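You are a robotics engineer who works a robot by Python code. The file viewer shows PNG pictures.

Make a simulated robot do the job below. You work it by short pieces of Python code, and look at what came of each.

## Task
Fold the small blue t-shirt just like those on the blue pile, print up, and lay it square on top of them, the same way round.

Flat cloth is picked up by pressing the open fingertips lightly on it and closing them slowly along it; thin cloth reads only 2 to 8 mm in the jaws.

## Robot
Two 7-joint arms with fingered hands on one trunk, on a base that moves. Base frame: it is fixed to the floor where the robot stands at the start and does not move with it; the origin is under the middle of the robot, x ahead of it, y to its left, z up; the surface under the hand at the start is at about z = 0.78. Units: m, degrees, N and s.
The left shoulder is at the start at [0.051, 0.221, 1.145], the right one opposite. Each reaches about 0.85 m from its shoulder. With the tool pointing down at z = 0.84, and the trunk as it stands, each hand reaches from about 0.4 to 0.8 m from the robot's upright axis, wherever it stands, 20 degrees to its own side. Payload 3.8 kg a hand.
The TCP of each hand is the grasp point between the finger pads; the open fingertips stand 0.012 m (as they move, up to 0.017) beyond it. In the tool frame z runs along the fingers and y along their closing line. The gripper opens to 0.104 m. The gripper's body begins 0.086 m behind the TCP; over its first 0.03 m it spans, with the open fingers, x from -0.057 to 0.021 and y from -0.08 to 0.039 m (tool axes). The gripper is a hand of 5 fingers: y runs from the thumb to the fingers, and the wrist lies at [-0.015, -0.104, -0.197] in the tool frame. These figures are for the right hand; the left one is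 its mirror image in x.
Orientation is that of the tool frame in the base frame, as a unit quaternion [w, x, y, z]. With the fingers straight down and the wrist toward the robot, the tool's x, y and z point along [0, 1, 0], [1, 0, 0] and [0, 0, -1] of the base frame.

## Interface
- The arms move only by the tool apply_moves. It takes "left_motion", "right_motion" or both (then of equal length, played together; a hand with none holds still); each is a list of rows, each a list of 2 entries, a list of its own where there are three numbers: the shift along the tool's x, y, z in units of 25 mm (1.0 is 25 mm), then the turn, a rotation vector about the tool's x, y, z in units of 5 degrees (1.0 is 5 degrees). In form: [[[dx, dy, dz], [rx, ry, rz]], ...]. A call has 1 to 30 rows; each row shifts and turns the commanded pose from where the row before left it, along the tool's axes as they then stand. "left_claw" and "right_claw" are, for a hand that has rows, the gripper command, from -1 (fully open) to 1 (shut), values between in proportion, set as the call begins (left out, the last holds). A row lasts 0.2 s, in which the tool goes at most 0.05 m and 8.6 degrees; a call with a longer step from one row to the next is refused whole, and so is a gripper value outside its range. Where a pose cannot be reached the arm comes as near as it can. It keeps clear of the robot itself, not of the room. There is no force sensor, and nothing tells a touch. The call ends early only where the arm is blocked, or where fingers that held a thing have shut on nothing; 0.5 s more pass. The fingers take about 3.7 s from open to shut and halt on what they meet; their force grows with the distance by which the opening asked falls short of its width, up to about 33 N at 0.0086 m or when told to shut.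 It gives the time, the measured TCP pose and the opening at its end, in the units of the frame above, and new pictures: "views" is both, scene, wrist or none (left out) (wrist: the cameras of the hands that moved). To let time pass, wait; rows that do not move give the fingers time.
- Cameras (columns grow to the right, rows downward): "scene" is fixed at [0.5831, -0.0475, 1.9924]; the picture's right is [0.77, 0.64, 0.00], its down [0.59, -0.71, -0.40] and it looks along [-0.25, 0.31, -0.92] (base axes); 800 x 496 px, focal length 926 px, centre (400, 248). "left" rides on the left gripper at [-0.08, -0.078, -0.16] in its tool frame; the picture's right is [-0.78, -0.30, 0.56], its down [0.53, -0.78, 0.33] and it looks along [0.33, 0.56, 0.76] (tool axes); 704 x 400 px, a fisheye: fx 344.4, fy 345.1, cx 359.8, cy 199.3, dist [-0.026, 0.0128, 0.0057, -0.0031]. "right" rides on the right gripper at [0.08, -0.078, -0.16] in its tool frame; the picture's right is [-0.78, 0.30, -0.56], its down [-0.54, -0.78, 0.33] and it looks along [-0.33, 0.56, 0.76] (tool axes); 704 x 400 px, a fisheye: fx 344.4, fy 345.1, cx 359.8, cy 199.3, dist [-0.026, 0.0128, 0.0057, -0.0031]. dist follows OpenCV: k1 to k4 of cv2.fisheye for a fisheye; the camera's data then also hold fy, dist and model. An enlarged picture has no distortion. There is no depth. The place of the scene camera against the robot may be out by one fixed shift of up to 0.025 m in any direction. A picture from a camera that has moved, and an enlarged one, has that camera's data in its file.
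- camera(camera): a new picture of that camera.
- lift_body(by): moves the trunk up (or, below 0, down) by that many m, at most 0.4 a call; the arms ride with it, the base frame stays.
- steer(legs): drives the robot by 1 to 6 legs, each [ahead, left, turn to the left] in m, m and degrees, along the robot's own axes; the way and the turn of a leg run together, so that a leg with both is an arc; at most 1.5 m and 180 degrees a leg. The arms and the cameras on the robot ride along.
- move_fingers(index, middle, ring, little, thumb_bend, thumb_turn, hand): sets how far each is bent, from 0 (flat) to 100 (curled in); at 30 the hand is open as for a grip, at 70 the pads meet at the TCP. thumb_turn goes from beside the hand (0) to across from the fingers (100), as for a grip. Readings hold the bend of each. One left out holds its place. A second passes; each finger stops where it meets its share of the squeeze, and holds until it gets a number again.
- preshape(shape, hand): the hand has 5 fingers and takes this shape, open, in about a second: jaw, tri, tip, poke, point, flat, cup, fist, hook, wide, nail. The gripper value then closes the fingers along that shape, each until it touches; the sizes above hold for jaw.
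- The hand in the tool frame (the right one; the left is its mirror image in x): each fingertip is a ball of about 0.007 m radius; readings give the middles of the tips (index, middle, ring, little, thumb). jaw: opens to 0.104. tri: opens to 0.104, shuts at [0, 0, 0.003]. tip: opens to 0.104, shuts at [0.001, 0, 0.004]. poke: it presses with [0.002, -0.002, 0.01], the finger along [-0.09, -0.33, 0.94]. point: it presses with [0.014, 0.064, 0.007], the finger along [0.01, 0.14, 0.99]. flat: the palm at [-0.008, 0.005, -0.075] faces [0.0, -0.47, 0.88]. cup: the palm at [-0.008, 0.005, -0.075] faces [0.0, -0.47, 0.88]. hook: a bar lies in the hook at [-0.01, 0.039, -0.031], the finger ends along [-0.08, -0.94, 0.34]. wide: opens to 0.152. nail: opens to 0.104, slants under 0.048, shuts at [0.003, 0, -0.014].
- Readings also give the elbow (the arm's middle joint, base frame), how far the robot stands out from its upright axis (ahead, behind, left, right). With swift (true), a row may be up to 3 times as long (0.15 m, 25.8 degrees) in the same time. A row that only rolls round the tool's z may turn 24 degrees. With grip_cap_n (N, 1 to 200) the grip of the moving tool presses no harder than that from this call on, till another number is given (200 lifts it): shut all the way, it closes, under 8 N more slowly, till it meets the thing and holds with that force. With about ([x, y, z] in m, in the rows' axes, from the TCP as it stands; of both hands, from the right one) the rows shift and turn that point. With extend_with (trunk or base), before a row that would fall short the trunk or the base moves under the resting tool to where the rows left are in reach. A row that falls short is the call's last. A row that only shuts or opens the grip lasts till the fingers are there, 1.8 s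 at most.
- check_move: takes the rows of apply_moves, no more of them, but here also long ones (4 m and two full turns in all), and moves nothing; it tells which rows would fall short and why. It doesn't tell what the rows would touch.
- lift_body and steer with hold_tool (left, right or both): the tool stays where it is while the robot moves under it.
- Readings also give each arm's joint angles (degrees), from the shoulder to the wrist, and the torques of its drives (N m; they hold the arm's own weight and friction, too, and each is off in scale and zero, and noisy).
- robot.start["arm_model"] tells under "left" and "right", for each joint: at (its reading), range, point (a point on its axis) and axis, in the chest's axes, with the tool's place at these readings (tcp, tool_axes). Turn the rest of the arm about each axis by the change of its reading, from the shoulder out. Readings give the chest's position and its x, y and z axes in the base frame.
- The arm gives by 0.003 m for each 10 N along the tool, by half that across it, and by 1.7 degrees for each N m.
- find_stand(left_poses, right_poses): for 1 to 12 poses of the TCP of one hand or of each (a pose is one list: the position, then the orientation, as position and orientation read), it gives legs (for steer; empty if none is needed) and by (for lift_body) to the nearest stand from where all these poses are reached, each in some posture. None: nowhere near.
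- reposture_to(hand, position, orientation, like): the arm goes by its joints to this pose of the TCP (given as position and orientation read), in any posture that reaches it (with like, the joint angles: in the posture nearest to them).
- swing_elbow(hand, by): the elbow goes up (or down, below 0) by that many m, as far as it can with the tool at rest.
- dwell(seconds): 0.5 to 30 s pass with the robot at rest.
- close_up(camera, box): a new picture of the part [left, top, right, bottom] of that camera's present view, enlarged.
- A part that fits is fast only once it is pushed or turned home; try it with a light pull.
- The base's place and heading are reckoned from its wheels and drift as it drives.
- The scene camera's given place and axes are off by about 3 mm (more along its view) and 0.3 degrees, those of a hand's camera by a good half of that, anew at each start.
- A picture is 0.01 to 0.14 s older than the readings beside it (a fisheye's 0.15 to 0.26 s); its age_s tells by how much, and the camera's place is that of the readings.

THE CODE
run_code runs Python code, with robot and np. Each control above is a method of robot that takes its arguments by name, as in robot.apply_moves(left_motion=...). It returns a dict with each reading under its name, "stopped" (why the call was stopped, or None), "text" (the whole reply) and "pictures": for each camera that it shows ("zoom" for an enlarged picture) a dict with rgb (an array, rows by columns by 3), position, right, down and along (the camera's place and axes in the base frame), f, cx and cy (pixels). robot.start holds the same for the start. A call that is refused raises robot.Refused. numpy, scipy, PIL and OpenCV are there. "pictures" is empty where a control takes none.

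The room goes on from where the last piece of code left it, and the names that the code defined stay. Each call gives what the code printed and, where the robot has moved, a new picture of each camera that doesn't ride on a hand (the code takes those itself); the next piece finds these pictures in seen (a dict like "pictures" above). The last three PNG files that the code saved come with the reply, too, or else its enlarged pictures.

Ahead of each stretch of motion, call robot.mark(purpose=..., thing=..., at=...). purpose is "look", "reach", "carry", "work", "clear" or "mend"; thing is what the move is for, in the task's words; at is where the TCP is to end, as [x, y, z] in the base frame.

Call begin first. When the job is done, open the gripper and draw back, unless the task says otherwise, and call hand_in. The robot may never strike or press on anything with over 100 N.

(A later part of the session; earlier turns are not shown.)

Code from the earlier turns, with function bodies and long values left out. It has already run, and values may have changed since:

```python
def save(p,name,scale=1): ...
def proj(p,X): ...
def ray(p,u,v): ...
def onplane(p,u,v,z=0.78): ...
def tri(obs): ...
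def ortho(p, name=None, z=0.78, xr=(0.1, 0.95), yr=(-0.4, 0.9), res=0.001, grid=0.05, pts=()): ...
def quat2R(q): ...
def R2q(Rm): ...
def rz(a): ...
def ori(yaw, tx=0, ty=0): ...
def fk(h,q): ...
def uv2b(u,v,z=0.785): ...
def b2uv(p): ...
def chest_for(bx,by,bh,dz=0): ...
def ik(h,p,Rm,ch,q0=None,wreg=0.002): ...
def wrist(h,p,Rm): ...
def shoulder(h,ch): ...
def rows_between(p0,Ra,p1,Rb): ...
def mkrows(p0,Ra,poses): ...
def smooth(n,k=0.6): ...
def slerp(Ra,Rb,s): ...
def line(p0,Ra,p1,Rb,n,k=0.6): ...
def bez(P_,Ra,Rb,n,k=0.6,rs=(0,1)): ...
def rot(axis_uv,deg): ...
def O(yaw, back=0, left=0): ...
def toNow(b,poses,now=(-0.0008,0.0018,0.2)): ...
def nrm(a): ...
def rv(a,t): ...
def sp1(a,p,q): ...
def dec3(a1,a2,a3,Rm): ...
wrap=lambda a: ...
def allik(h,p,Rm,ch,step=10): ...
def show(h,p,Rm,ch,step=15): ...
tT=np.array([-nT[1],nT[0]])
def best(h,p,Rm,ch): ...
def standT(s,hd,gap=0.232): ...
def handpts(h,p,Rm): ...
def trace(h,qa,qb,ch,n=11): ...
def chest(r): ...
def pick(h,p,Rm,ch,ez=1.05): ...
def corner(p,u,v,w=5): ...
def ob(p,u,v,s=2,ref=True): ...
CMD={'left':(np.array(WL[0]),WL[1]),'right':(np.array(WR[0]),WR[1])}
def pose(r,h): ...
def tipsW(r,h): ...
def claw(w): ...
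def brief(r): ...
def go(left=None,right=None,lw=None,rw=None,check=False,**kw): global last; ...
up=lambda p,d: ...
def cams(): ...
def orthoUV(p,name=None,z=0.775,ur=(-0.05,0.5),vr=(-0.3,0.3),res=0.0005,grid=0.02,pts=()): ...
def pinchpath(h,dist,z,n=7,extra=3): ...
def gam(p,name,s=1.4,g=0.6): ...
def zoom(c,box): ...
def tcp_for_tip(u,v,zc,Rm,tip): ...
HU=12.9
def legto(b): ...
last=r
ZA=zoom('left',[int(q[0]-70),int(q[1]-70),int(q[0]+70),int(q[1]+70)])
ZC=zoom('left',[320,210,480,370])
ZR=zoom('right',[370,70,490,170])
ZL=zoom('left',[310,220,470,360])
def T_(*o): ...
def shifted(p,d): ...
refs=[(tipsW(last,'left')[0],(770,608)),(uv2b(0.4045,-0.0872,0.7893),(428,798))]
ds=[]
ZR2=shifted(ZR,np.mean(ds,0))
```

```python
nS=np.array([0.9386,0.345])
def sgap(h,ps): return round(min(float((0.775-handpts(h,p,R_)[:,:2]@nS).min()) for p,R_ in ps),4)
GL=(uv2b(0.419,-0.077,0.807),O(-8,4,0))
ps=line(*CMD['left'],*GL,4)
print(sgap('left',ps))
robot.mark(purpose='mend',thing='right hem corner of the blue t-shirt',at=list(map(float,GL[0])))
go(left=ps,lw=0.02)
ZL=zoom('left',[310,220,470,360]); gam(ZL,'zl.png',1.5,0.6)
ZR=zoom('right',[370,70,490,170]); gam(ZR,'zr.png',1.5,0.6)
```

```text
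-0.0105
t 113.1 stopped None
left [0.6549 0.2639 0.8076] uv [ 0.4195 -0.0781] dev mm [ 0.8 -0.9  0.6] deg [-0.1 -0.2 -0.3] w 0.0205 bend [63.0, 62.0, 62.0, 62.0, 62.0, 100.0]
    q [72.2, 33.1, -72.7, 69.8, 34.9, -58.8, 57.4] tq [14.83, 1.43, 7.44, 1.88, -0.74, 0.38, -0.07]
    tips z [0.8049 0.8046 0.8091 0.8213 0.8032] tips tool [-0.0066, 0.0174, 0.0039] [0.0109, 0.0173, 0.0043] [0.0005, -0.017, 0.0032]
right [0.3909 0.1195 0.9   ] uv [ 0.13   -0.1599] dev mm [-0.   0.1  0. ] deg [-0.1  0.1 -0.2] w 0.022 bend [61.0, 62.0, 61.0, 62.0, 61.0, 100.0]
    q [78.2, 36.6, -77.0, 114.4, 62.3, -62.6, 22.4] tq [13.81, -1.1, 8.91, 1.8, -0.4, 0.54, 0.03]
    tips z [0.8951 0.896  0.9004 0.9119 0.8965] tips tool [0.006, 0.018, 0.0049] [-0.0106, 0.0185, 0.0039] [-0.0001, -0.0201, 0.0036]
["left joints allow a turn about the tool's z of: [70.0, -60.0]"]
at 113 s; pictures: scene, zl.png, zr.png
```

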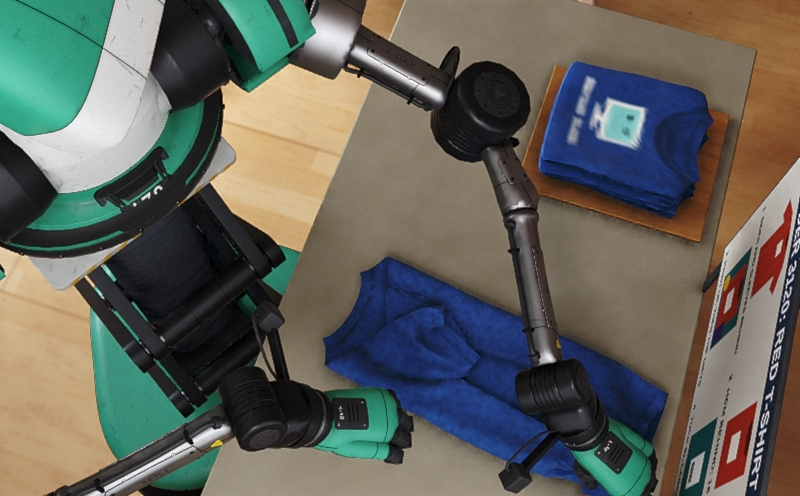

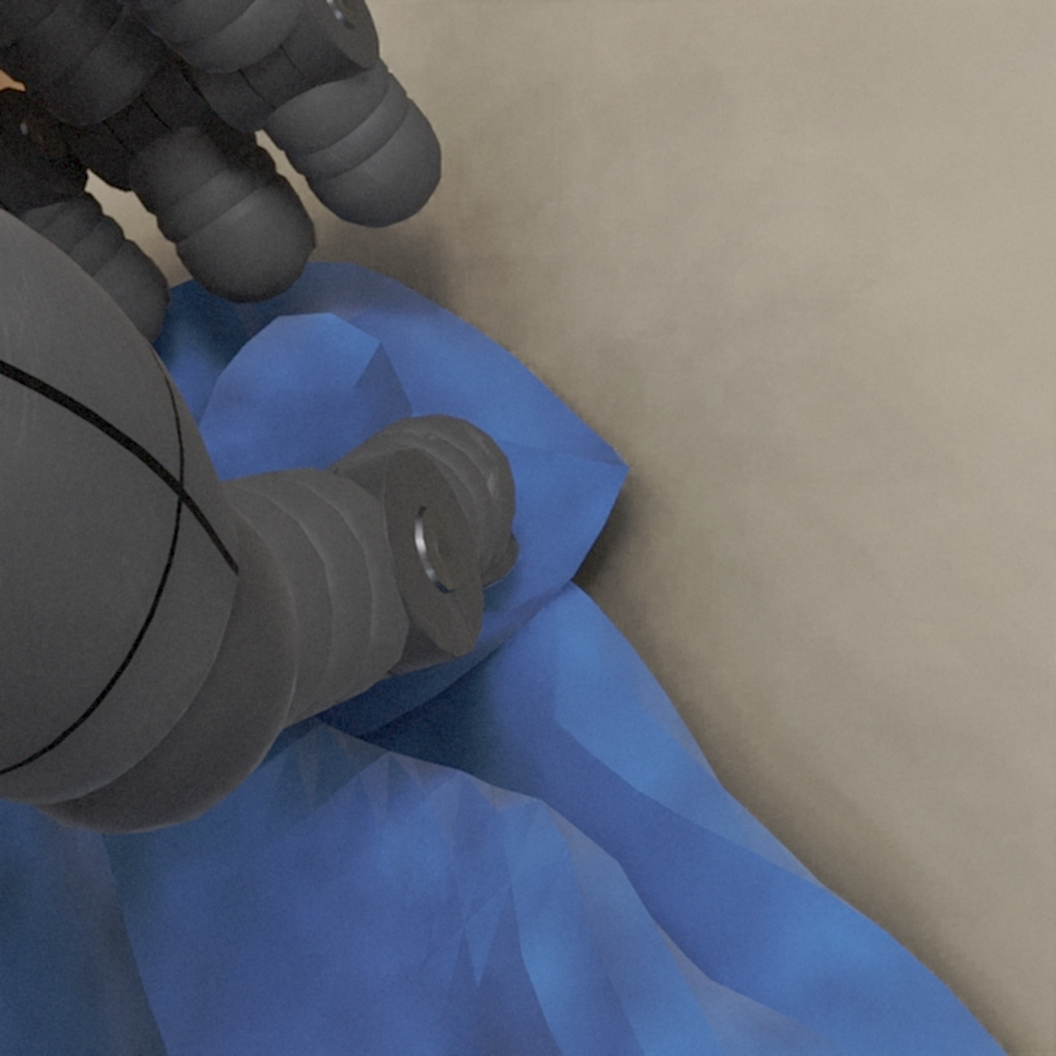

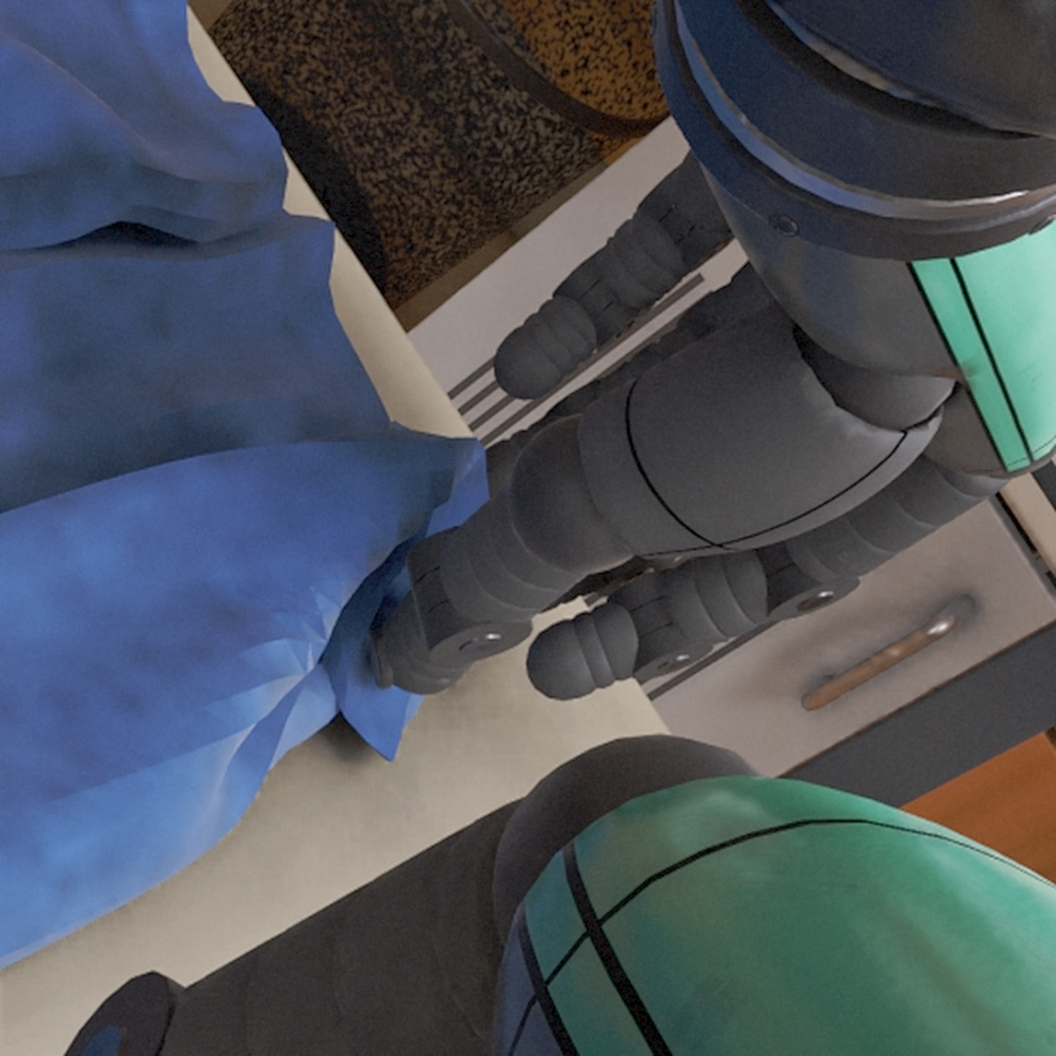

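```python
G2=(uv2b(0.419,-0.074,0.8045),O(-8,4,0))
go(left=line(*CMD['left'],*G2,2)+[G2]*4,lw=0.0)
G3=(uv2b(0.428,-0.076,0.835),O(-8,18,0))
go(left=line(*CMD['left'],*G3,5))
ZL=zoom('left',[270,190,490,400]); gam(ZL,'zl.png',1.3,0.6)
ZR=zoom('right',[360,60,500,180]); gam(ZR,'zr.png',1.3,0.6)
```

```text
t 114.8 stopped None
left [0.6543 0.2676 0.8053] uv [ 0.4198 -0.0743] dev mm [ 0.8 -0.2  0.8] deg [-0.1 -0.2 -0.3] w 0.0 bend [68.0, 71.0, 72.0, 72.0, 70.0, 100.0]
    q [71.9, 33.6, -72.6, 70.0, 34.8, -58.5, 57.3] tq [14.71, 0.99, 7.42, 1.68, -0.69, 0.44, -0.11]
    tips z [0.8015 0.8018 0.8047 0.818  0.8021] tips tool [-0.0022, 0.0047, 0.0041] [0.0124, 0.0023, 0.0038] [0.0012, -0.0039, 0.0029]
right [0.3909 0.1195 0.9   ] uv [ 0.13   -0.1599] dev mm [-0.   0.1  0. ] deg [-0.1  0.1 -0.2] w 0.022 bend [61.0, 62.0, 61.0, 62.0, 61.0, 100.0]
    q [78.2, 36.6, -77.0, 114.4, 62.3, -62.6, 22.4] tq [13.61, -0.67, 8.59, 2.16, -0.31, 0.53, 0.02]
    tips z [0.8951 0.896  0.9004 0.9119 0.8965] tips tool [0.006, 0.018, 0.0049] [-0.0106, 0.0185, 0.0039] [-0.0001, -0.0201, 0.0036]
["left joints allow a turn about the tool's z of: [70.0, -60.0]"]
t 116.3 stopped None
left [0.6628 0.2678 0.8364] uv [ 0.4281 -0.076 ] dev mm [ 0.1 -0.   1.4] deg [-0.1 -0.1 -0.2] w 0.0 bend [69.0, 71.0, 72.0, 72.0, 70.0, 100.0]
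    q [71.1, 37.6, -75.3, 79.8, 17.3, -57.9, 70.5] tq [13.41, 0.98, 7.77, 1.55, -1.04, 0.21, -0.09]
    tips z [0.8333 0.8329 0.8368 0.8513 0.8338] tips tool [-0.0057, 0.0042, 0.0044] [0.0118, 0.0008, 0.0045] [0.0011, 0.0002, 0.0028]
right [0.3909 0.1195 0.9   ] uv [ 0.13   -0.1599] dev mm [-0.   0.1  0. ] deg [-0.1  0.1 -0.2] w 0.022 bend [61.0, 62.0, 61.0, 62.0, 61.0, 100.0]
    q [78.1, 36.6, -77.0, 114.3, 62.3, -62.6, 22.4] tq [14.07, -0.8, 8.34, 2.09, -0.34, 0.55, -0.01]
    tips z [0.8951 0.896  0.9004 0.9119 0.8965] tips tool [0.006, 0.018, 0.0049] [-0.0106, 0.0185, 0.0039] [-0.0001, -0.0201, 0.0036]
["left joints allow a turn about the tool's z of: [40.0, -80.0]"]
at 116 s; pictures: scene, zl.png, zr.png
```

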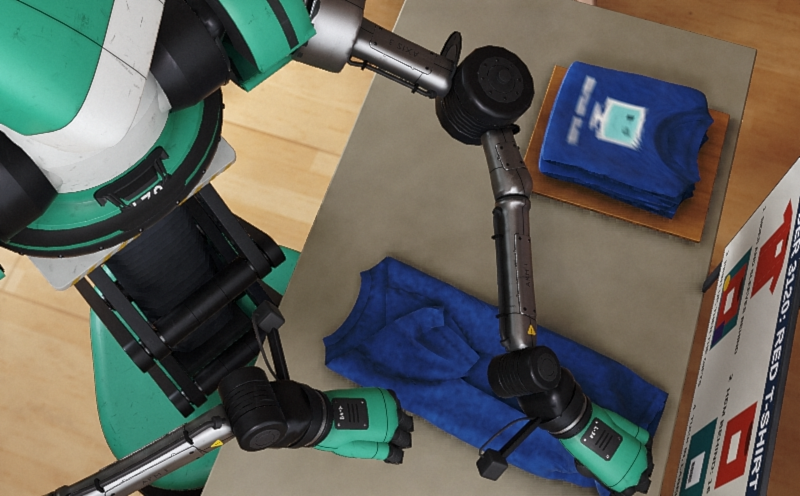

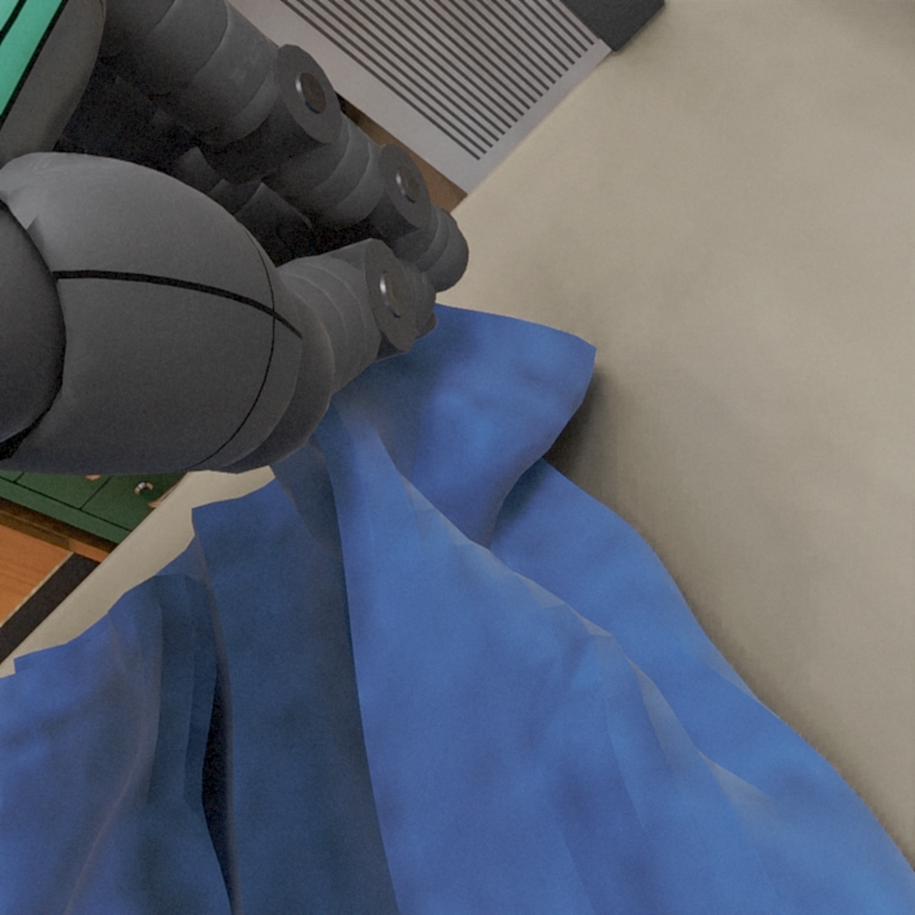

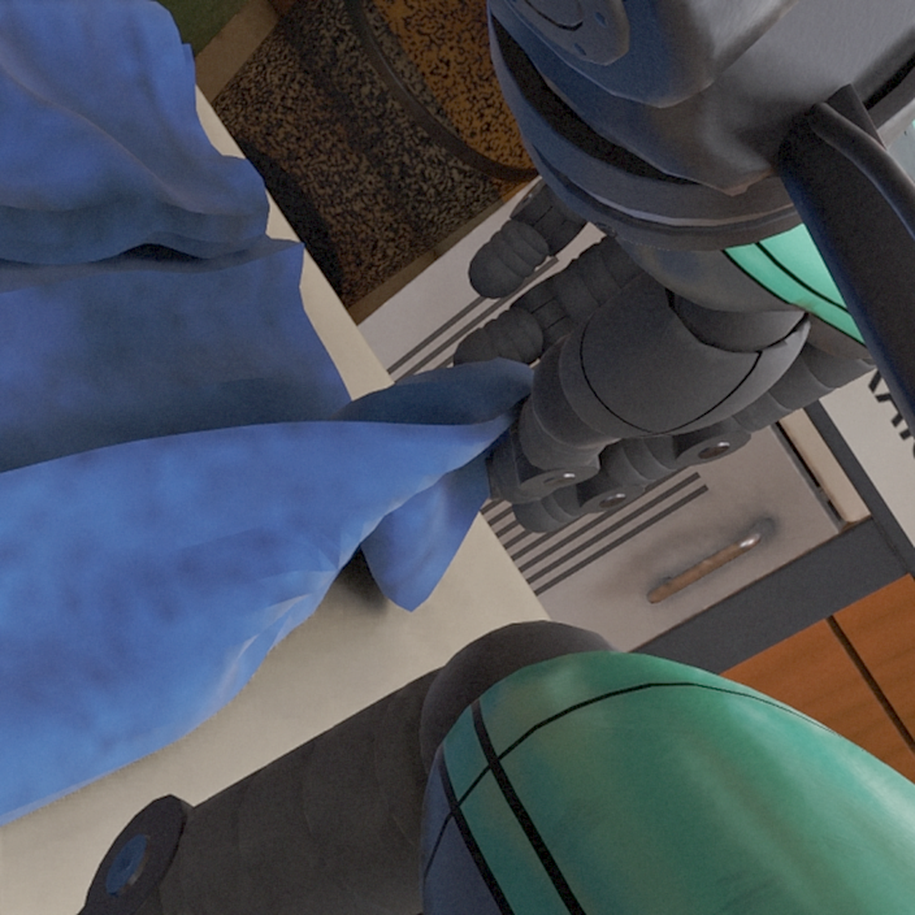

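```python
print([j['range'] for j in robot.start['arm_model']['left']['joints']] if 'joints' in robot.start['arm_model']['left'] else robot.start['arm_model']['left'].keys())
ch=chest(last)
for yaw in (-25,-15,-8,0):
    for bk in (18,22,26):
        for lf in (0,10):
            p=uv2b(0.447,-0.078,0.858); R_=O(yaw,bk,lf)
            # knuckle points of the shut hand
            K=np.array([[x,y,z] for x in (-0.02,0.055) for y,z in ((0.035,-0.02),(0.052,-0.045),(0.045,-0.09))])
            g=(0.775-(p+K@R_.T)[:,:2]@nS).min()
            print(yaw,bk,lf,best('left',p,R_,ch),round(g,3))
```

```text
dict_keys(['at', 'range', 'point', 'axis', 'slides', 'tcp', 'tool_axes'])
-25 18 0 (np.float64(0.5260391003844012), np.float64(62.67370914751419)) -0.014
-25 18 10 (np.float64(0.5207601006086623), np.float64(66.24548523366968)) -0.015
-25 22 0 (np.float64(0.5188764602871391), np.float64(63.54353754303767)) -0.01
-25 22 10 (np.float64(0.5142685814453845), np.float64(66.79018377217554)) -0.011
-25 26 0 (np.float64(0.5129460173590591), np.float64(64.15506305618851)) -0.005
-25 26 10 (np.float64(0.5090890274546275), np.float64(67.05089187147593)) -0.006
-15 18 0 (np.float64(0.5249600360208584), np.float64(60.93975382475003)) -0.01
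-15 18 10 (np.float64(0.5181910394075879), np.float64(64.8022805083069)) -0.011
-15 22 0 (np.float64(0.5183466063607596), np.float64(61.68301824456239)) -0.006
-15 22 10 (np.float64(0.5122782761400423), np.float64(65.20280737358979)) -0.007
-15 26 0 (np.float64(0.5130188686825676), np.float64(62.17159935042767)) -0.001
-15 26 10 (np.float64(0.5077333264247699), np.float64(65.32447633244979)) -0.002
-8 18 0 (np.float64(0.5262263447832082), np.float64(58.44008083375323)) -0.006
-8 18 10 (np.float64(0.5183204097138142), np.float64(63.41366147961753)) -0.007
-8 22 0 (np.float64(0.5199097147674634), np.float64(58.53648134848552)) -0.002
-8 22 10 (np.float64(0.5127139619048695), np.float64(63.74586599800668)) -0.003
-8 26 0 (np.float64(0.5149008782019181), np.float64(58.455256528262595)) 0.003
-8 26 10 (np.float64(0.5084992400198324), np.float64(63.8011335492767)) 0.002
0 18 0 (np.float64(0.5296716820074343), np.float64(52.96207600443583)) -0.0
0 18 10 (np.float64(0.5204116153741222), np.float64(59.97632349034603)) -0.001
0 22 0 (np.float64(0.5235958751658468), np.float64(52.94408449036935)) 0.004
0 22 10 (np.float64(0.5150448641646266), np.float64(59.38623634913199)) 0.003
0 26 0 (np.float64(0.5188374022738756), np.float64(52.79174644703235)) 0.008
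0 26 10 (np.float64(0.5110814771570603), np.float64(58.57313513565187)) 0.007
at 116 s; pictures: none, as the robot has not moved
```

```python
S=zoom('scene',[560,376,740,496]); save(S,'s.png') if False else gam(S,'s.png',1.3,0.7)
print(robot.start['arm_model']['left']['range'])
p,R_=pose(last,'left')
K=np.array([[x,y,z] for x in (-0.02,0.055) for y,z in ((0.035,-0.02),(0.052,-0.045),(0.045,-0.09))])
W=p+K@R_.T
print(np.round(proj(S,W)*1.3), np.round(0.775-W[:,:2]@nS,3),W[:,2])
for z in (0.855,0.875,0.9):
    print(z,[np.round(proj(S,np.r_[nS*0.775+np.array([-nS[1],nS[0]])*t,z])*1.3) for t in (0.03,0.08)])
Rr=robot.camera(camera='right')['pictures']['right']; ZR=zoom('right',[400,0,620,160]); gam(ZR,'zr.png',1.3,0.7)
```

```text
[[-66.0, 170.0], [-23.0, 147.0], [-147.0, 147.0], [2.0, 144.0], [-164.0, 164.0], [-115.0, 115.0], [-172.0, 172.0]]
[[413. 678.]
 [476. 686.]
 [432. 608.]
 [578. 395.]
 [644. 395.]
 [606. 309.]] [0.04  0.032 0.052 0.02  0.012 0.033] [0.86534797 0.89434478 0.93496127 0.86849407 0.89749088 0.93810737]
0.855 [array([614., 595.]), array([663., 384.])]
0.875 [array([638., 580.]), array([687., 366.])]
0.9 [array([669., 562.]), array([719., 343.])]
at 116 s; pictures: s.png, zr.png
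```

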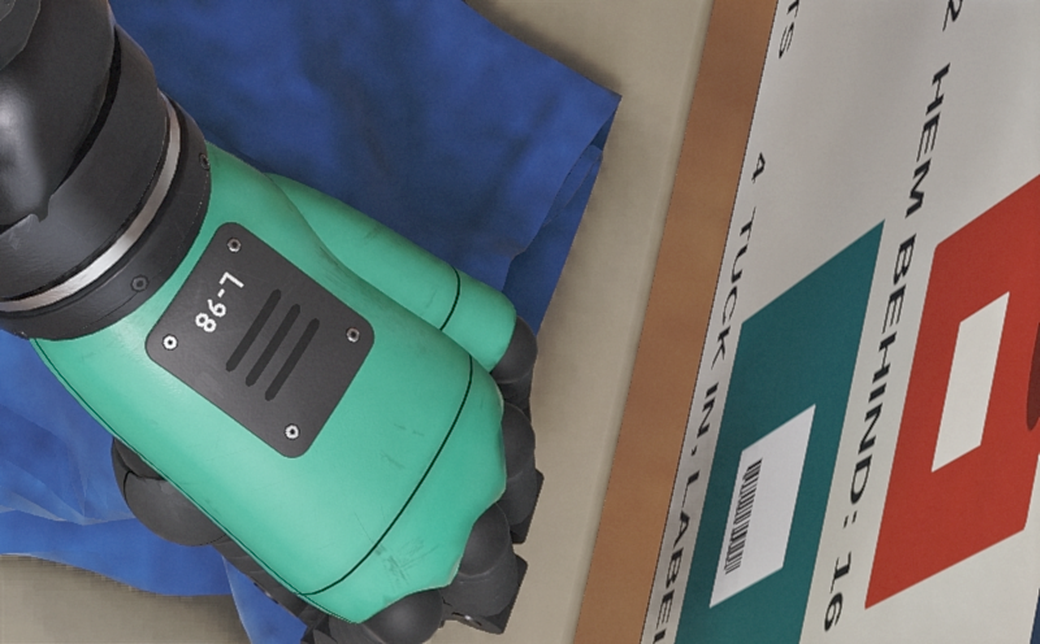

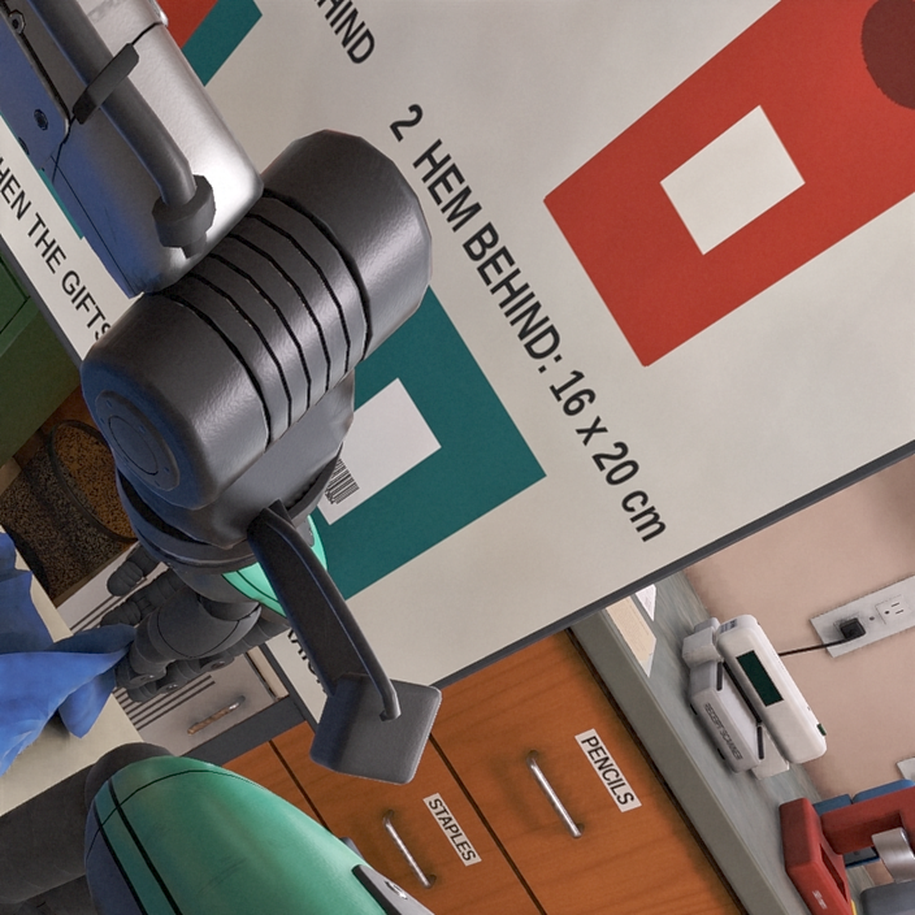

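```python
G4=(uv2b(0.447,-0.078,0.858),O(-6,24,4))
go(left=line(*CMD['left'],*G4,5))
ZL=zoom('left',[250,190,490,400]); gam(ZL,'zl.png',1.3,0.6)
ZR=zoom('right',[340,40,520,200]); gam(ZR,'zr.png',1.3,0.6)
```

```text
t 117.7 stopped None
left [0.6824 0.2694 0.8583] uv [ 0.4476 -0.0789] dev mm [ 0.8 -0.7  0.3] deg [-0.1  0.1 -0.1] w 0.0 bend [69.0, 71.0, 72.0, 72.0, 70.0, 100.0]
    q [70.1, 37.6, -73.2, 79.6, 10.2, -55.7, 77.2] tq [14.26, 1.36, 7.87, 1.78, -1.09, 0.28, -0.09]
    tips z [0.8562 0.8542 0.8568 0.87   0.8558] tips tool [-0.0057, 0.0042, 0.0044] [0.0118, 0.0008, 0.0045] [0.0011, 0.0002, 0.0028]
right [0.3909 0.1194 0.9   ] uv [ 0.13 -0.16] dev mm [-0. -0.  0.] deg [-0.1  0.1 -0.2] w 0.022 bend [61.0, 62.0, 61.0, 62.0, 61.0, 100.0]
    q [78.1, 36.6, -77.0, 114.3, 62.3, -62.6, 22.4] tq [14.19, -1.1, 8.68, 1.92, -0.32, 0.47, 0.04]
    tips z [0.8951 0.896  0.9004 0.9119 0.8965] tips tool [0.006, 0.018, 0.0049] [-0.0106, 0.0185, 0.0039] [-0.0001, -0.0201, 0.0036]
["left joints allow a turn about the tool's z of: [50.0, -90.0]"]
at 118 s; pictures: scene, zl.png, zr.png
```

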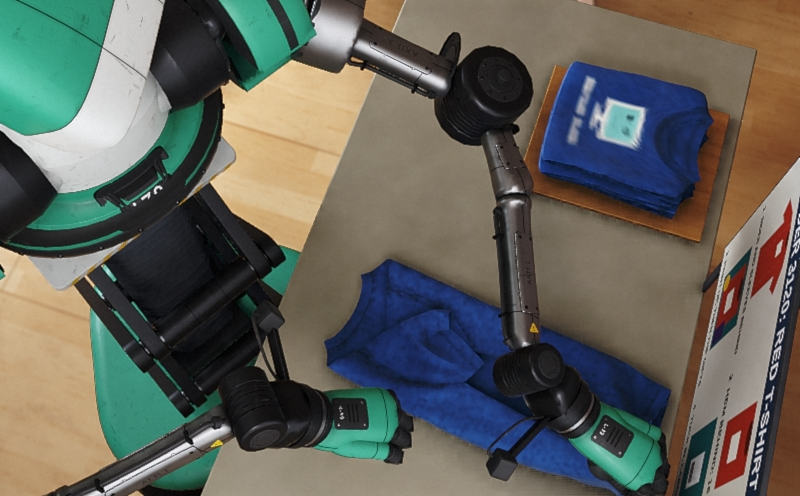

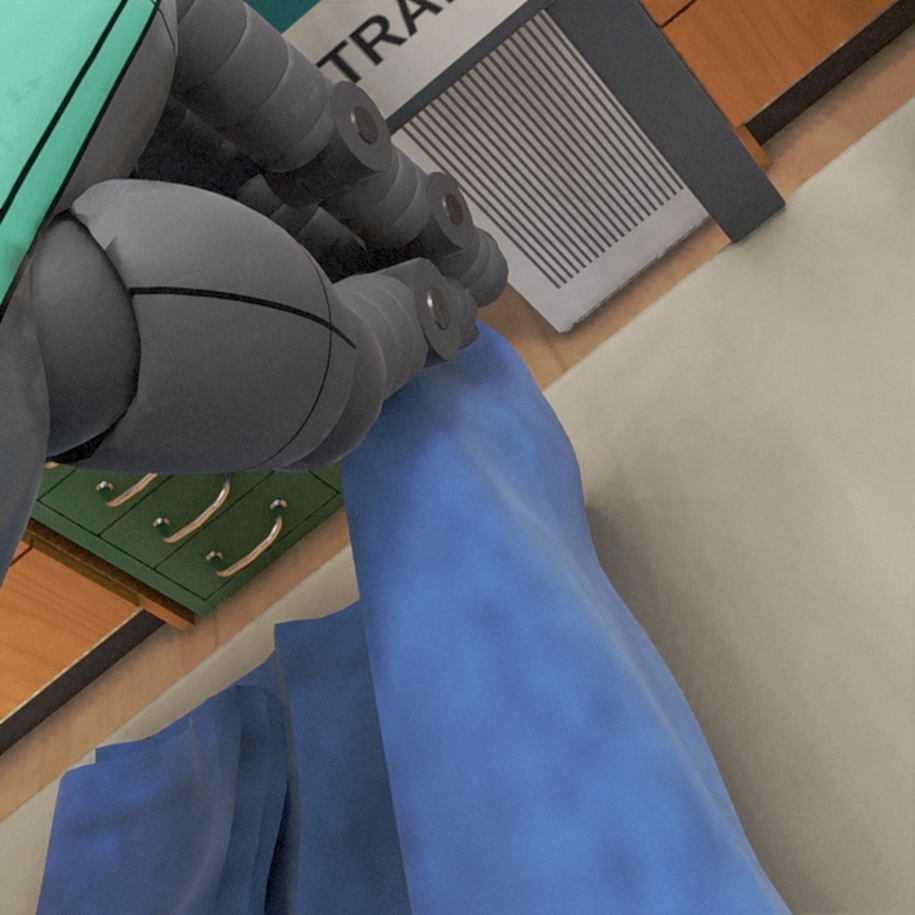

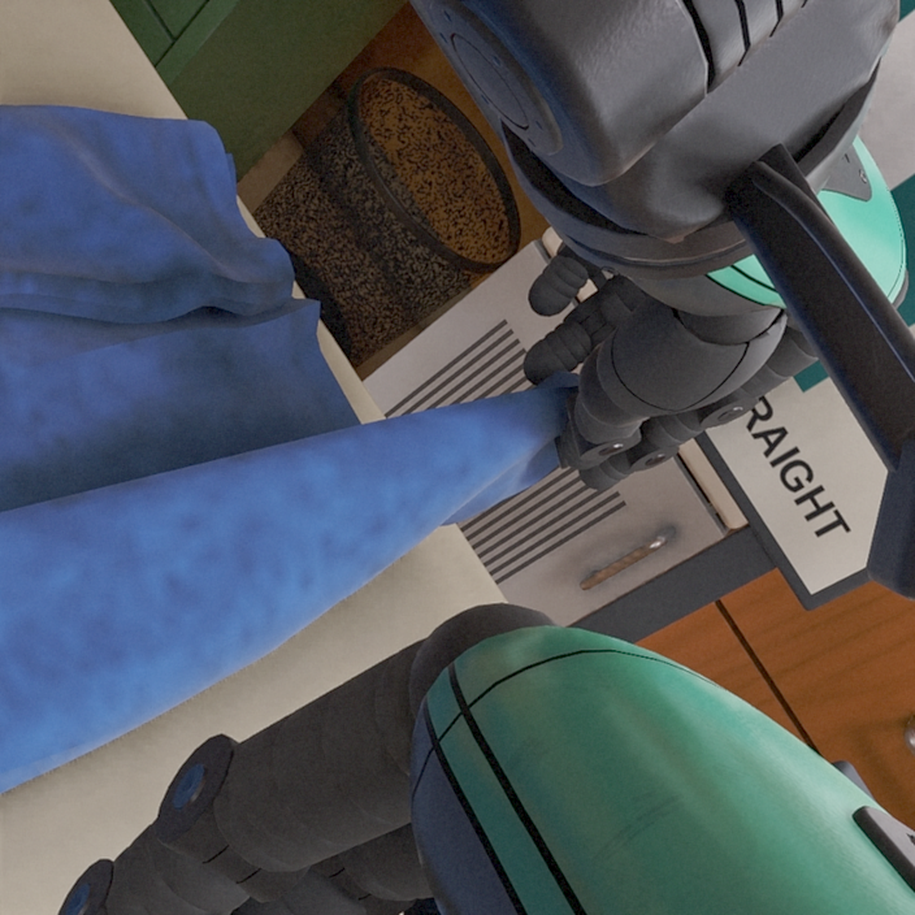

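```python
G5=(uv2b(0.451,-0.046,0.810),O(-2,24,18))
ps=bez([CMD['left'][0],uv2b(0.450,-0.088,0.835),uv2b(0.452,-0.075,0.815),G5[0]],CMD['left'][1],G5[1],9)
go(left=ps)
ZL=zoom('left',[250,190,490,400]); gam(ZL,'zl.png',1.3,0.6)
ZR=zoom('right',[340,40,520,200]); gam(ZR,'zr.png',1.3,0.6)
```

```text
t 119.9 stopped None
left [0.6795 0.302  0.8106] uv [ 0.452  -0.0464] dev mm [ 1.1 -0.2  0.6] deg [ 0.2 -0.1  0. ] w 0.0 bend [69.0, 71.0, 72.0, 72.0, 70.0, 100.0]
    q [60.9, 42.3, -69.1, 78.3, 2.8, -43.3, 95.6] tq [12.52, 3.11, 7.77, 1.95, -0.95, 0.32, -0.14]
    tips z [0.8101 0.8036 0.8018 0.8106 0.8079] tips tool [-0.0057, 0.0042, 0.0044] [0.0118, 0.0008, 0.0045] [0.0011, 0.0002, 0.0028]
right [0.3909 0.1194 0.9   ] uv [ 0.13 -0.16] dev mm [-0. -0.  0.] deg [-0.1  0.1 -0.2] w 0.022 bend [61.0, 62.0, 61.0, 62.0, 61.0, 100.0]
    q [78.2, 36.6, -77.0, 114.4, 62.4, -62.6, 22.4] tq [13.96, -0.9, 8.58, 2.25, -0.36, 0.52, 0.04]
    tips z [0.8951 0.896  0.9004 0.9119 0.8965] tips tool [0.006, 0.018, 0.0049] [-0.0106, 0.0185, 0.0039] [-0.0001, -0.0201, 0.0036]
["left joints allow a turn about the tool's z of: [110.0, -100.0]"]
at 120 s; pictures: scene, zl.png, zr.png
```

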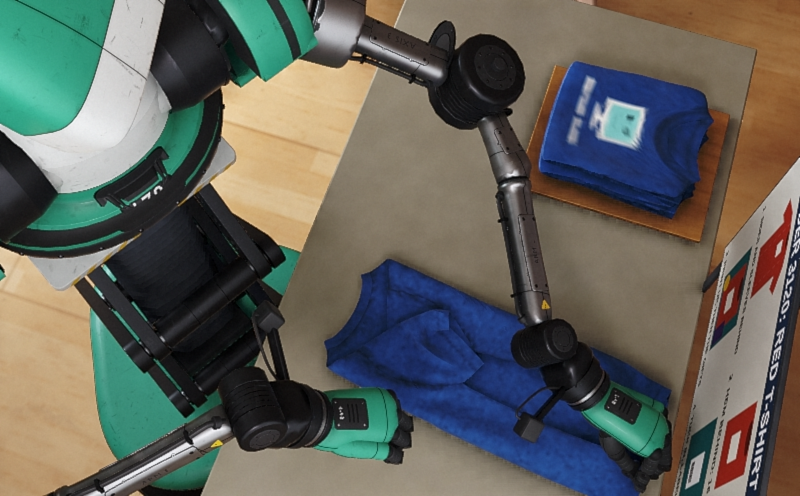

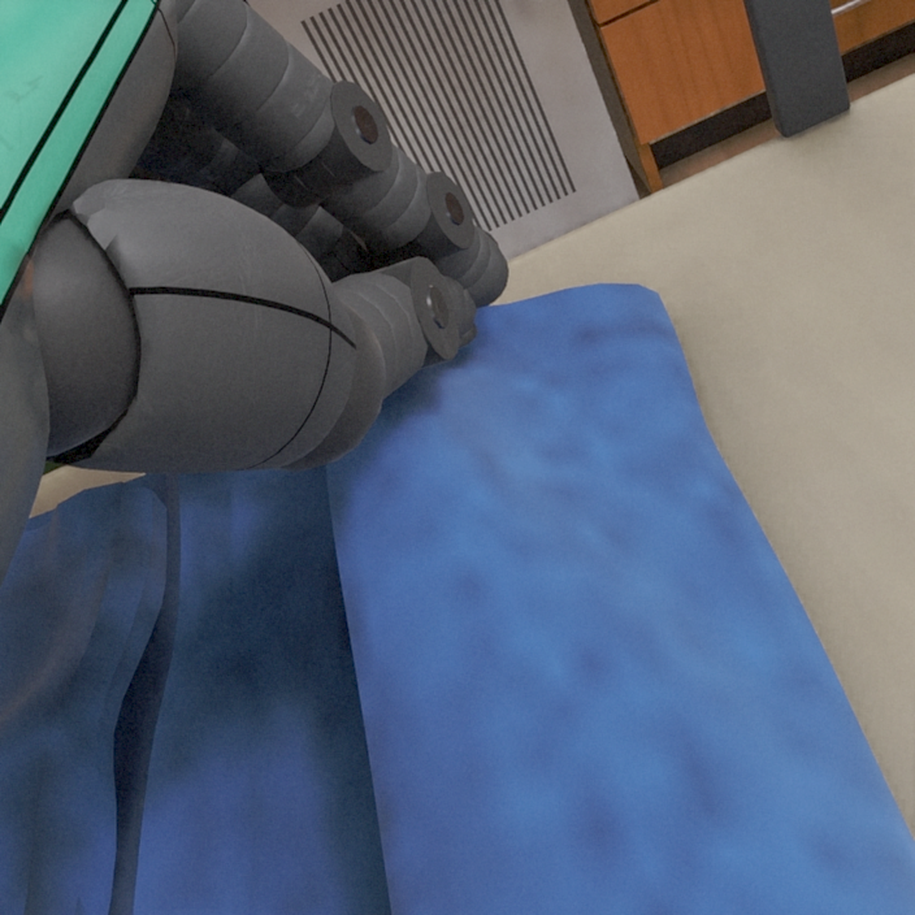

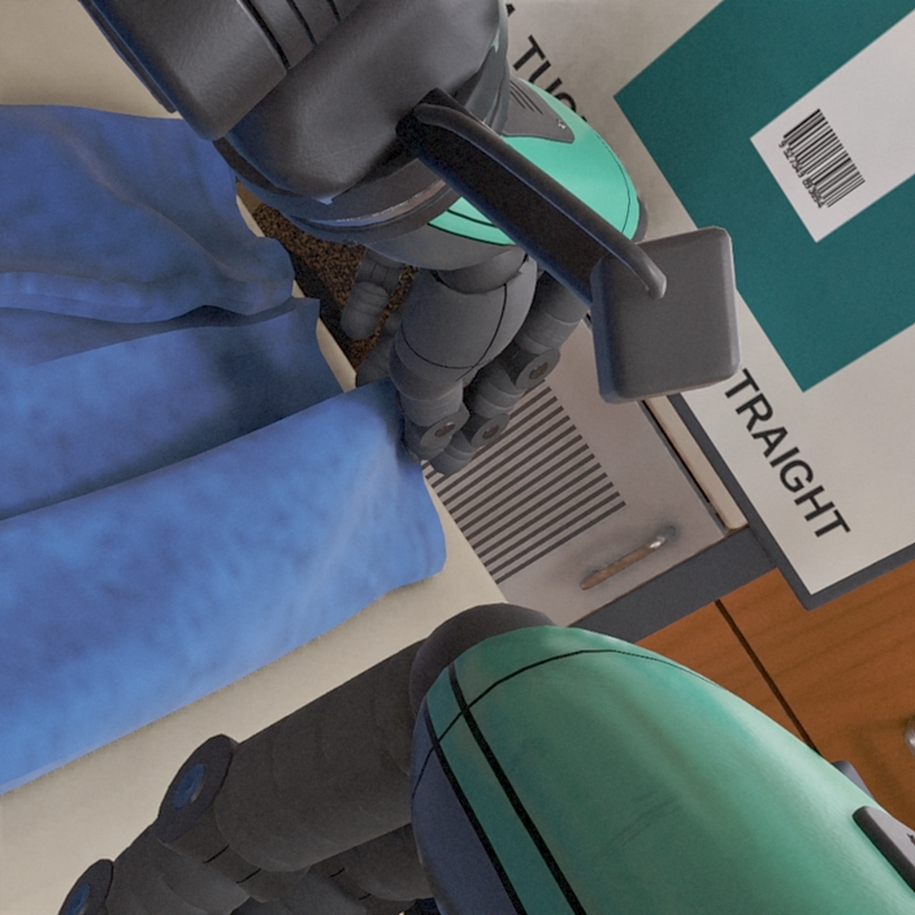

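```python
for u,v in ((660,295),(690,380),(720,450),(800,600),(910,830)):
    print(np.round(b2uv(onplane(ZL,u/1.3,v/1.3,0.787)),4))
for u,v in ((330,470),(355,650),(385,900)):
    print('edge',np.round(b2uv(onplane(ZL,u/1.3,v/1.3,0.80)),4))
S8=zoom('scene',[280,200,700,496]); orthoUV(S8,'s.png',z=0.783,vr=(-0.2,0.15),res=0.0005)
```

```text
[ 0.4585 -0.0827]
[ 0.4381 -0.0826]
[ 0.4234 -0.0834]
[ 0.3971 -0.0867]
[ 0.368  -0.0891]
edge [ 0.4324 -0.0211]
edge [ 0.4004 -0.025 ]
edge [ 0.369  -0.0282]
at 120 s; pictures: s.png
```

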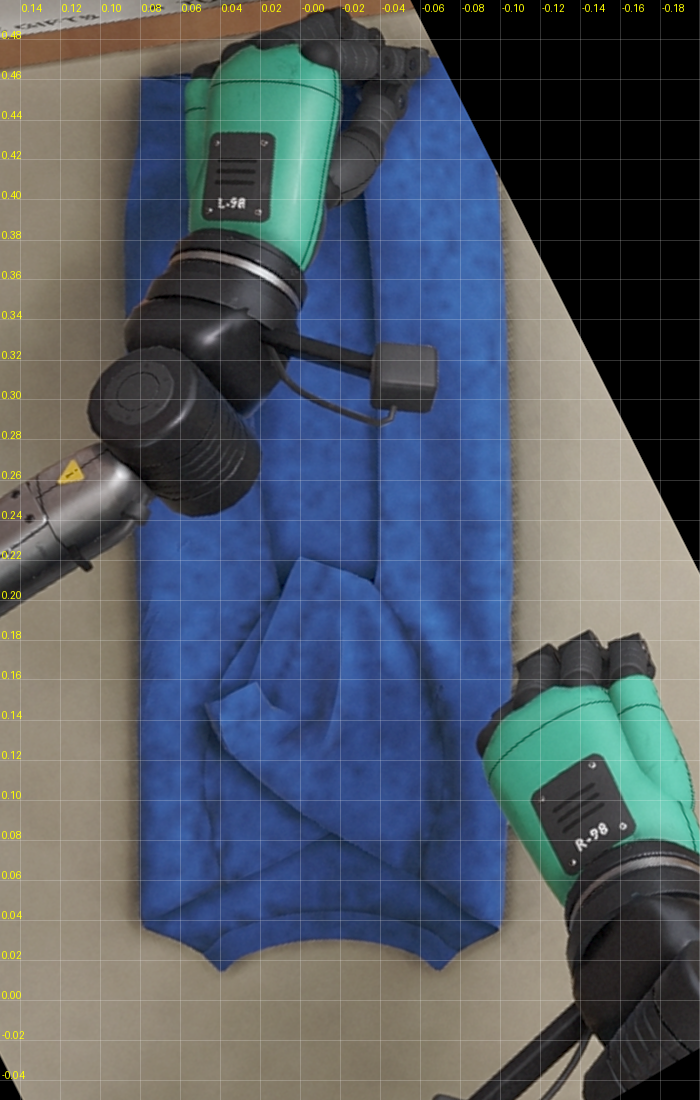

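```python
def Q(yaw,pitch=0,roll=0,H=None):
    # tool-frame tilts: pitch>0 thumb lower (body back), roll>0 body leans to the left
    return ori((HU if H is None else H)+yaw)@rot([1,0,0],-pitch)@rot([0,1,0],-roll)
print(np.round(Q(0,10,0,0)[:,2],3),np.round(Q(0,0,10,0)[:,2],3))
s0=tT@uv2b(-0.35,-0.003,0)[:2]; print(s0)
PL=[(0.057,0.062,0.788,6),(0.0,0.052,0.875,0),(0.136,0.052,0.935,5),(0.30,0.052,0.81,8),(0.37,0.052,0.81,12),(0.335,0.07,0.788,-4)]
for gap in (0.27,0.29,0.31):
    b=standT(s0,13,gap); ch=chest_for(*b); print(gap,np.round(b,3),np.round(b2uv(np.r_[b[:2],0]),3))
    for u,v,z,pt in PL:
        a=best('left',uv2b(u,v,z),Q(-25,pt,8),ch); c=best('right',uv2b(u,-v-0.006,z),Q(25,pt,-8),ch)
        print('  ',u,z,np.round(a,3),np.round(c,3))
```

```text
[ 0.169 -0.039 -0.985] [-0.039 -0.169 -0.985]
0.19427483545977228
0.27 [-0.109  0.166 13.   ] [-0.347 -0.003]
   0.057 0.788 [ 0.324 63.469] [ 0.315 63.29 ]
   0.0 0.875 [ 0.252 45.732] [ 0.242 -1.   ]
   0.136 0.935 [ 0.357 57.276] [ 0.343 52.909]
   0.3 0.81 [ 0.532 53.594] [ 0.519 55.39 ]
   0.37 0.81 [ 0.592 41.689] [ 0.577 45.039]
   0.335 0.788 [ 0.597 38.752] [ 0.588 42.972]
0.29 [-0.128  0.159 13.   ] [-0.367 -0.005]
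   0.057 0.788 [ 0.34  64.291] [ 0.332 63.59 ]
   0.0 0.875 [ 0.269 46.119] [ 0.26  53.287]
   0.136 0.935 [ 0.376 59.934] [ 0.363 53.714]
   0.3 0.81 [ 0.551 51.142] [ 0.539 52.516]
   0.37 0.81 [ 0.61  35.126] [ 0.596 39.38 ]
   0.335 0.788 [ 0.615 31.17 ] [ 0.607 36.156]
0.31 [-0.147  0.152 13.   ] [-0.387 -0.008]
   0.057 0.788 [ 0.356 64.977] [ 0.349 63.882]
   0.0 0.875 [ 0.287 49.416] [ 0.279 53.745]
   0.136 0.935 [ 0.395 59.942] [ 0.383 54.558]
   0.3 0.81 [ 0.569 47.463] [ 0.558 48.566]
   0.37 0.81 [ 0.629 -1.   ] [ 0.615 30.917]
   0.335 0.788 [ 0.634 -1.   ] [ 0.626 -1.   ]
at 120 s; pictures: none, as the robot has not moved
```

```python
B1=standT(s0,13,0.285)
def ride(pz,b_from,b_to):
    # pose pz as seen with the base at b_from, carried along to b_to
    Rm=rz(b_to[2]-b_from[2]); return (Rm@(np.array(pz[0])-[b_from[0],b_from[1],0])+[b_to[0],b_to[1],0],Rm@pz[1])
B0=last['robot x, y, heading']
HL=(uv2b(0.050,0.078,0.865),Q(-25,6,8)); HR=(uv2b(0.050,-0.085,0.865),Q(25,6,-8))
hl=ride(HL,B1,B0); hr=ride(HR,B1,B0)
print(b2uv(hl[0]),b2uv(hr[0]))
p0,R0=CMD['left']
p1=uv2b(0.449,-0.040,0.819)
psl=line(p0,R0,p1,R0,4)+bez([p1,uv2b(0.44,-0.02,0.885),uv2b(0.25,-0.05,0.90),hl[0]],R0,hl[1],14,rs=(0.15,1))
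psr=[CMD['right']]*6+line(*CMD['right'],*hr,12)
go(left=psl,right=psr,check=True)
print(legto(B1))
```

```text
[ 0.11161209 -0.09808505] [ 0.05452829 -0.25076261]
every row is in reach
[-0.06285524596813122, 0.015919532053308646, 20.5]
at 120 s; pictures: scene
```

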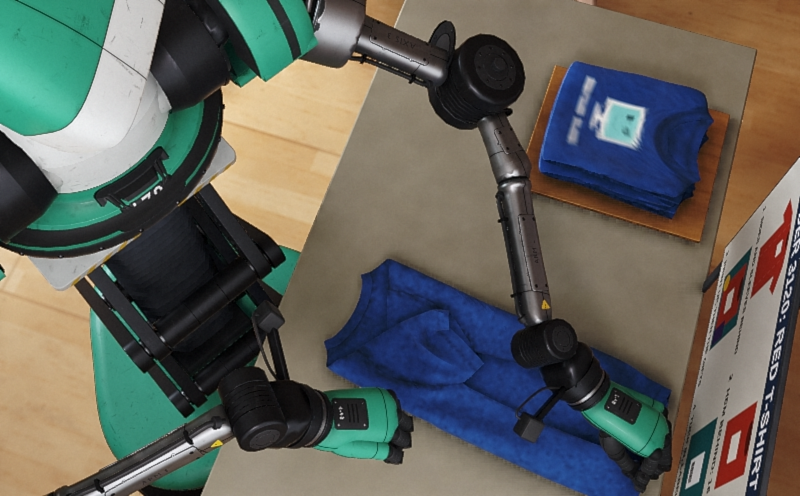

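```python
robot.mark(purpose='clear',thing='right hem corner of the blue t-shirt',at=list(map(float,hl[0])))
r=go(left=psl,right=psr,lw=0.02)
if r['stopped'] is None:
    robot.mark(purpose='reach',thing='shoulders of the blue t-shirt',at=list(map(float,HL[0])))
    last=robot.steer(legs=[legto(B1)])
    for h in ('left','right'): CMD[h]=pose(last,h)
    print(last['robot x, y, heading'],B1); brief(last)
S8=zoom('scene',[280,200,700,496]); orthoUV(S8,'s.png',z=0.783,vr=(-0.2,0.15),res=0.0005)
L,Rr=cams(); gam(L,'l.png',1.5,0.7); gam(Rr,'r.png',1.5,0.7)
```

```text
t 124.0 stopped None
left [0.3594 0.1759 0.8648] uv [ 0.1119 -0.0979] dev mm [ 0.2  0.3 -0.2] deg [-0.  -0.4  0.1] w 0.0214 bend [62.0, 62.0, 62.0, 62.0, 62.0, 100.0]
    q [67.4, 64.6, -78.4, 135.5, 41.6, -54.1, 57.1] tq [7.35, 2.63, 7.46, 1.43, -0.53, 0.7, -0.17]
    tips z [0.8629 0.8601 0.8629 0.8719 0.8604] tips tool [-0.0062, 0.0164, 0.0042] [0.0111, 0.0169, 0.0043] [-0.0003, -0.0183, 0.0031]
right [0.3372 0.0143 0.8655] uv [ 0.0541 -0.2504] dev mm [-0.4  0.2  0.5] deg [ 0.2  0.2 -0.3] w 0.022 bend [61.0, 62.0, 61.0, 62.0, 61.0, 100.0]
    q [61.9, 64.2, -74.8, 137.8, 33.8, -56.5, 59.4] tq [8.96, 2.43, 7.24, 3.02, -0.68, 0.38, 0.01]
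    tips z [0.8637 0.8628 0.8652 0.8751 0.8593] tips tool [0.006, 0.018, 0.0049] [-0.0106, 0.0185, 0.0039] [-0.0001, -0.0201, 0.0036]
["left joints allow a turn about the tool's z of: [220.0, -110.0]", "right joints allow a turn about the tool's z of: [110.0, -220.0]"]
[-0.1239, 0.1615, 12.9] (np.float64(-0.12320823592342918), np.float64(0.1610169006457341), 13)
t 125.6 stopped None
left [0.2614 0.3317 0.864 ] uv [0.0511 0.0759] dev mm [0. 0. 0.] deg [0. 0. 0.] w 0.0214 bend [62.0, 62.0, 62.0, 62.0, 62.0, 100.0]
    q [67.4, 64.6, -78.4, 135.5, 41.5, -54.0, 57.1] tq [7.26, 1.94, 7.1, 1.61, -0.5, 0.52, -0.17]
    tips z [0.8621 0.8593 0.862  0.871  0.8596] tips tool [-0.0062, 0.0164, 0.0042] [0.0111, 0.0169, 0.0043] [-0.0003, -0.0183, 0.0031]
right [0.2963 0.1721 0.8641] uv [ 0.0495 -0.0875] dev mm [0. 0. 0.] deg [0. 0. 0.] w 0.022 bend [61.0, 62.0, 61.0, 62.0, 61.0, 100.0]
    q [61.9, 64.1, -74.9, 137.8, 33.6, -56.5, 59.4] tq [9.57, 2.59, 7.04, 3.23, -0.56, 0.53, 0.04]
    tips z [0.8623 0.8614 0.8637 0.8736 0.8579] tips tool [0.006, 0.018, 0.0049] [-0.0106, 0.0185, 0.0039] [-0.0001, -0.0201, 0.0036]
at 126 s; pictures: scene, s.png, l.png, r.png
```

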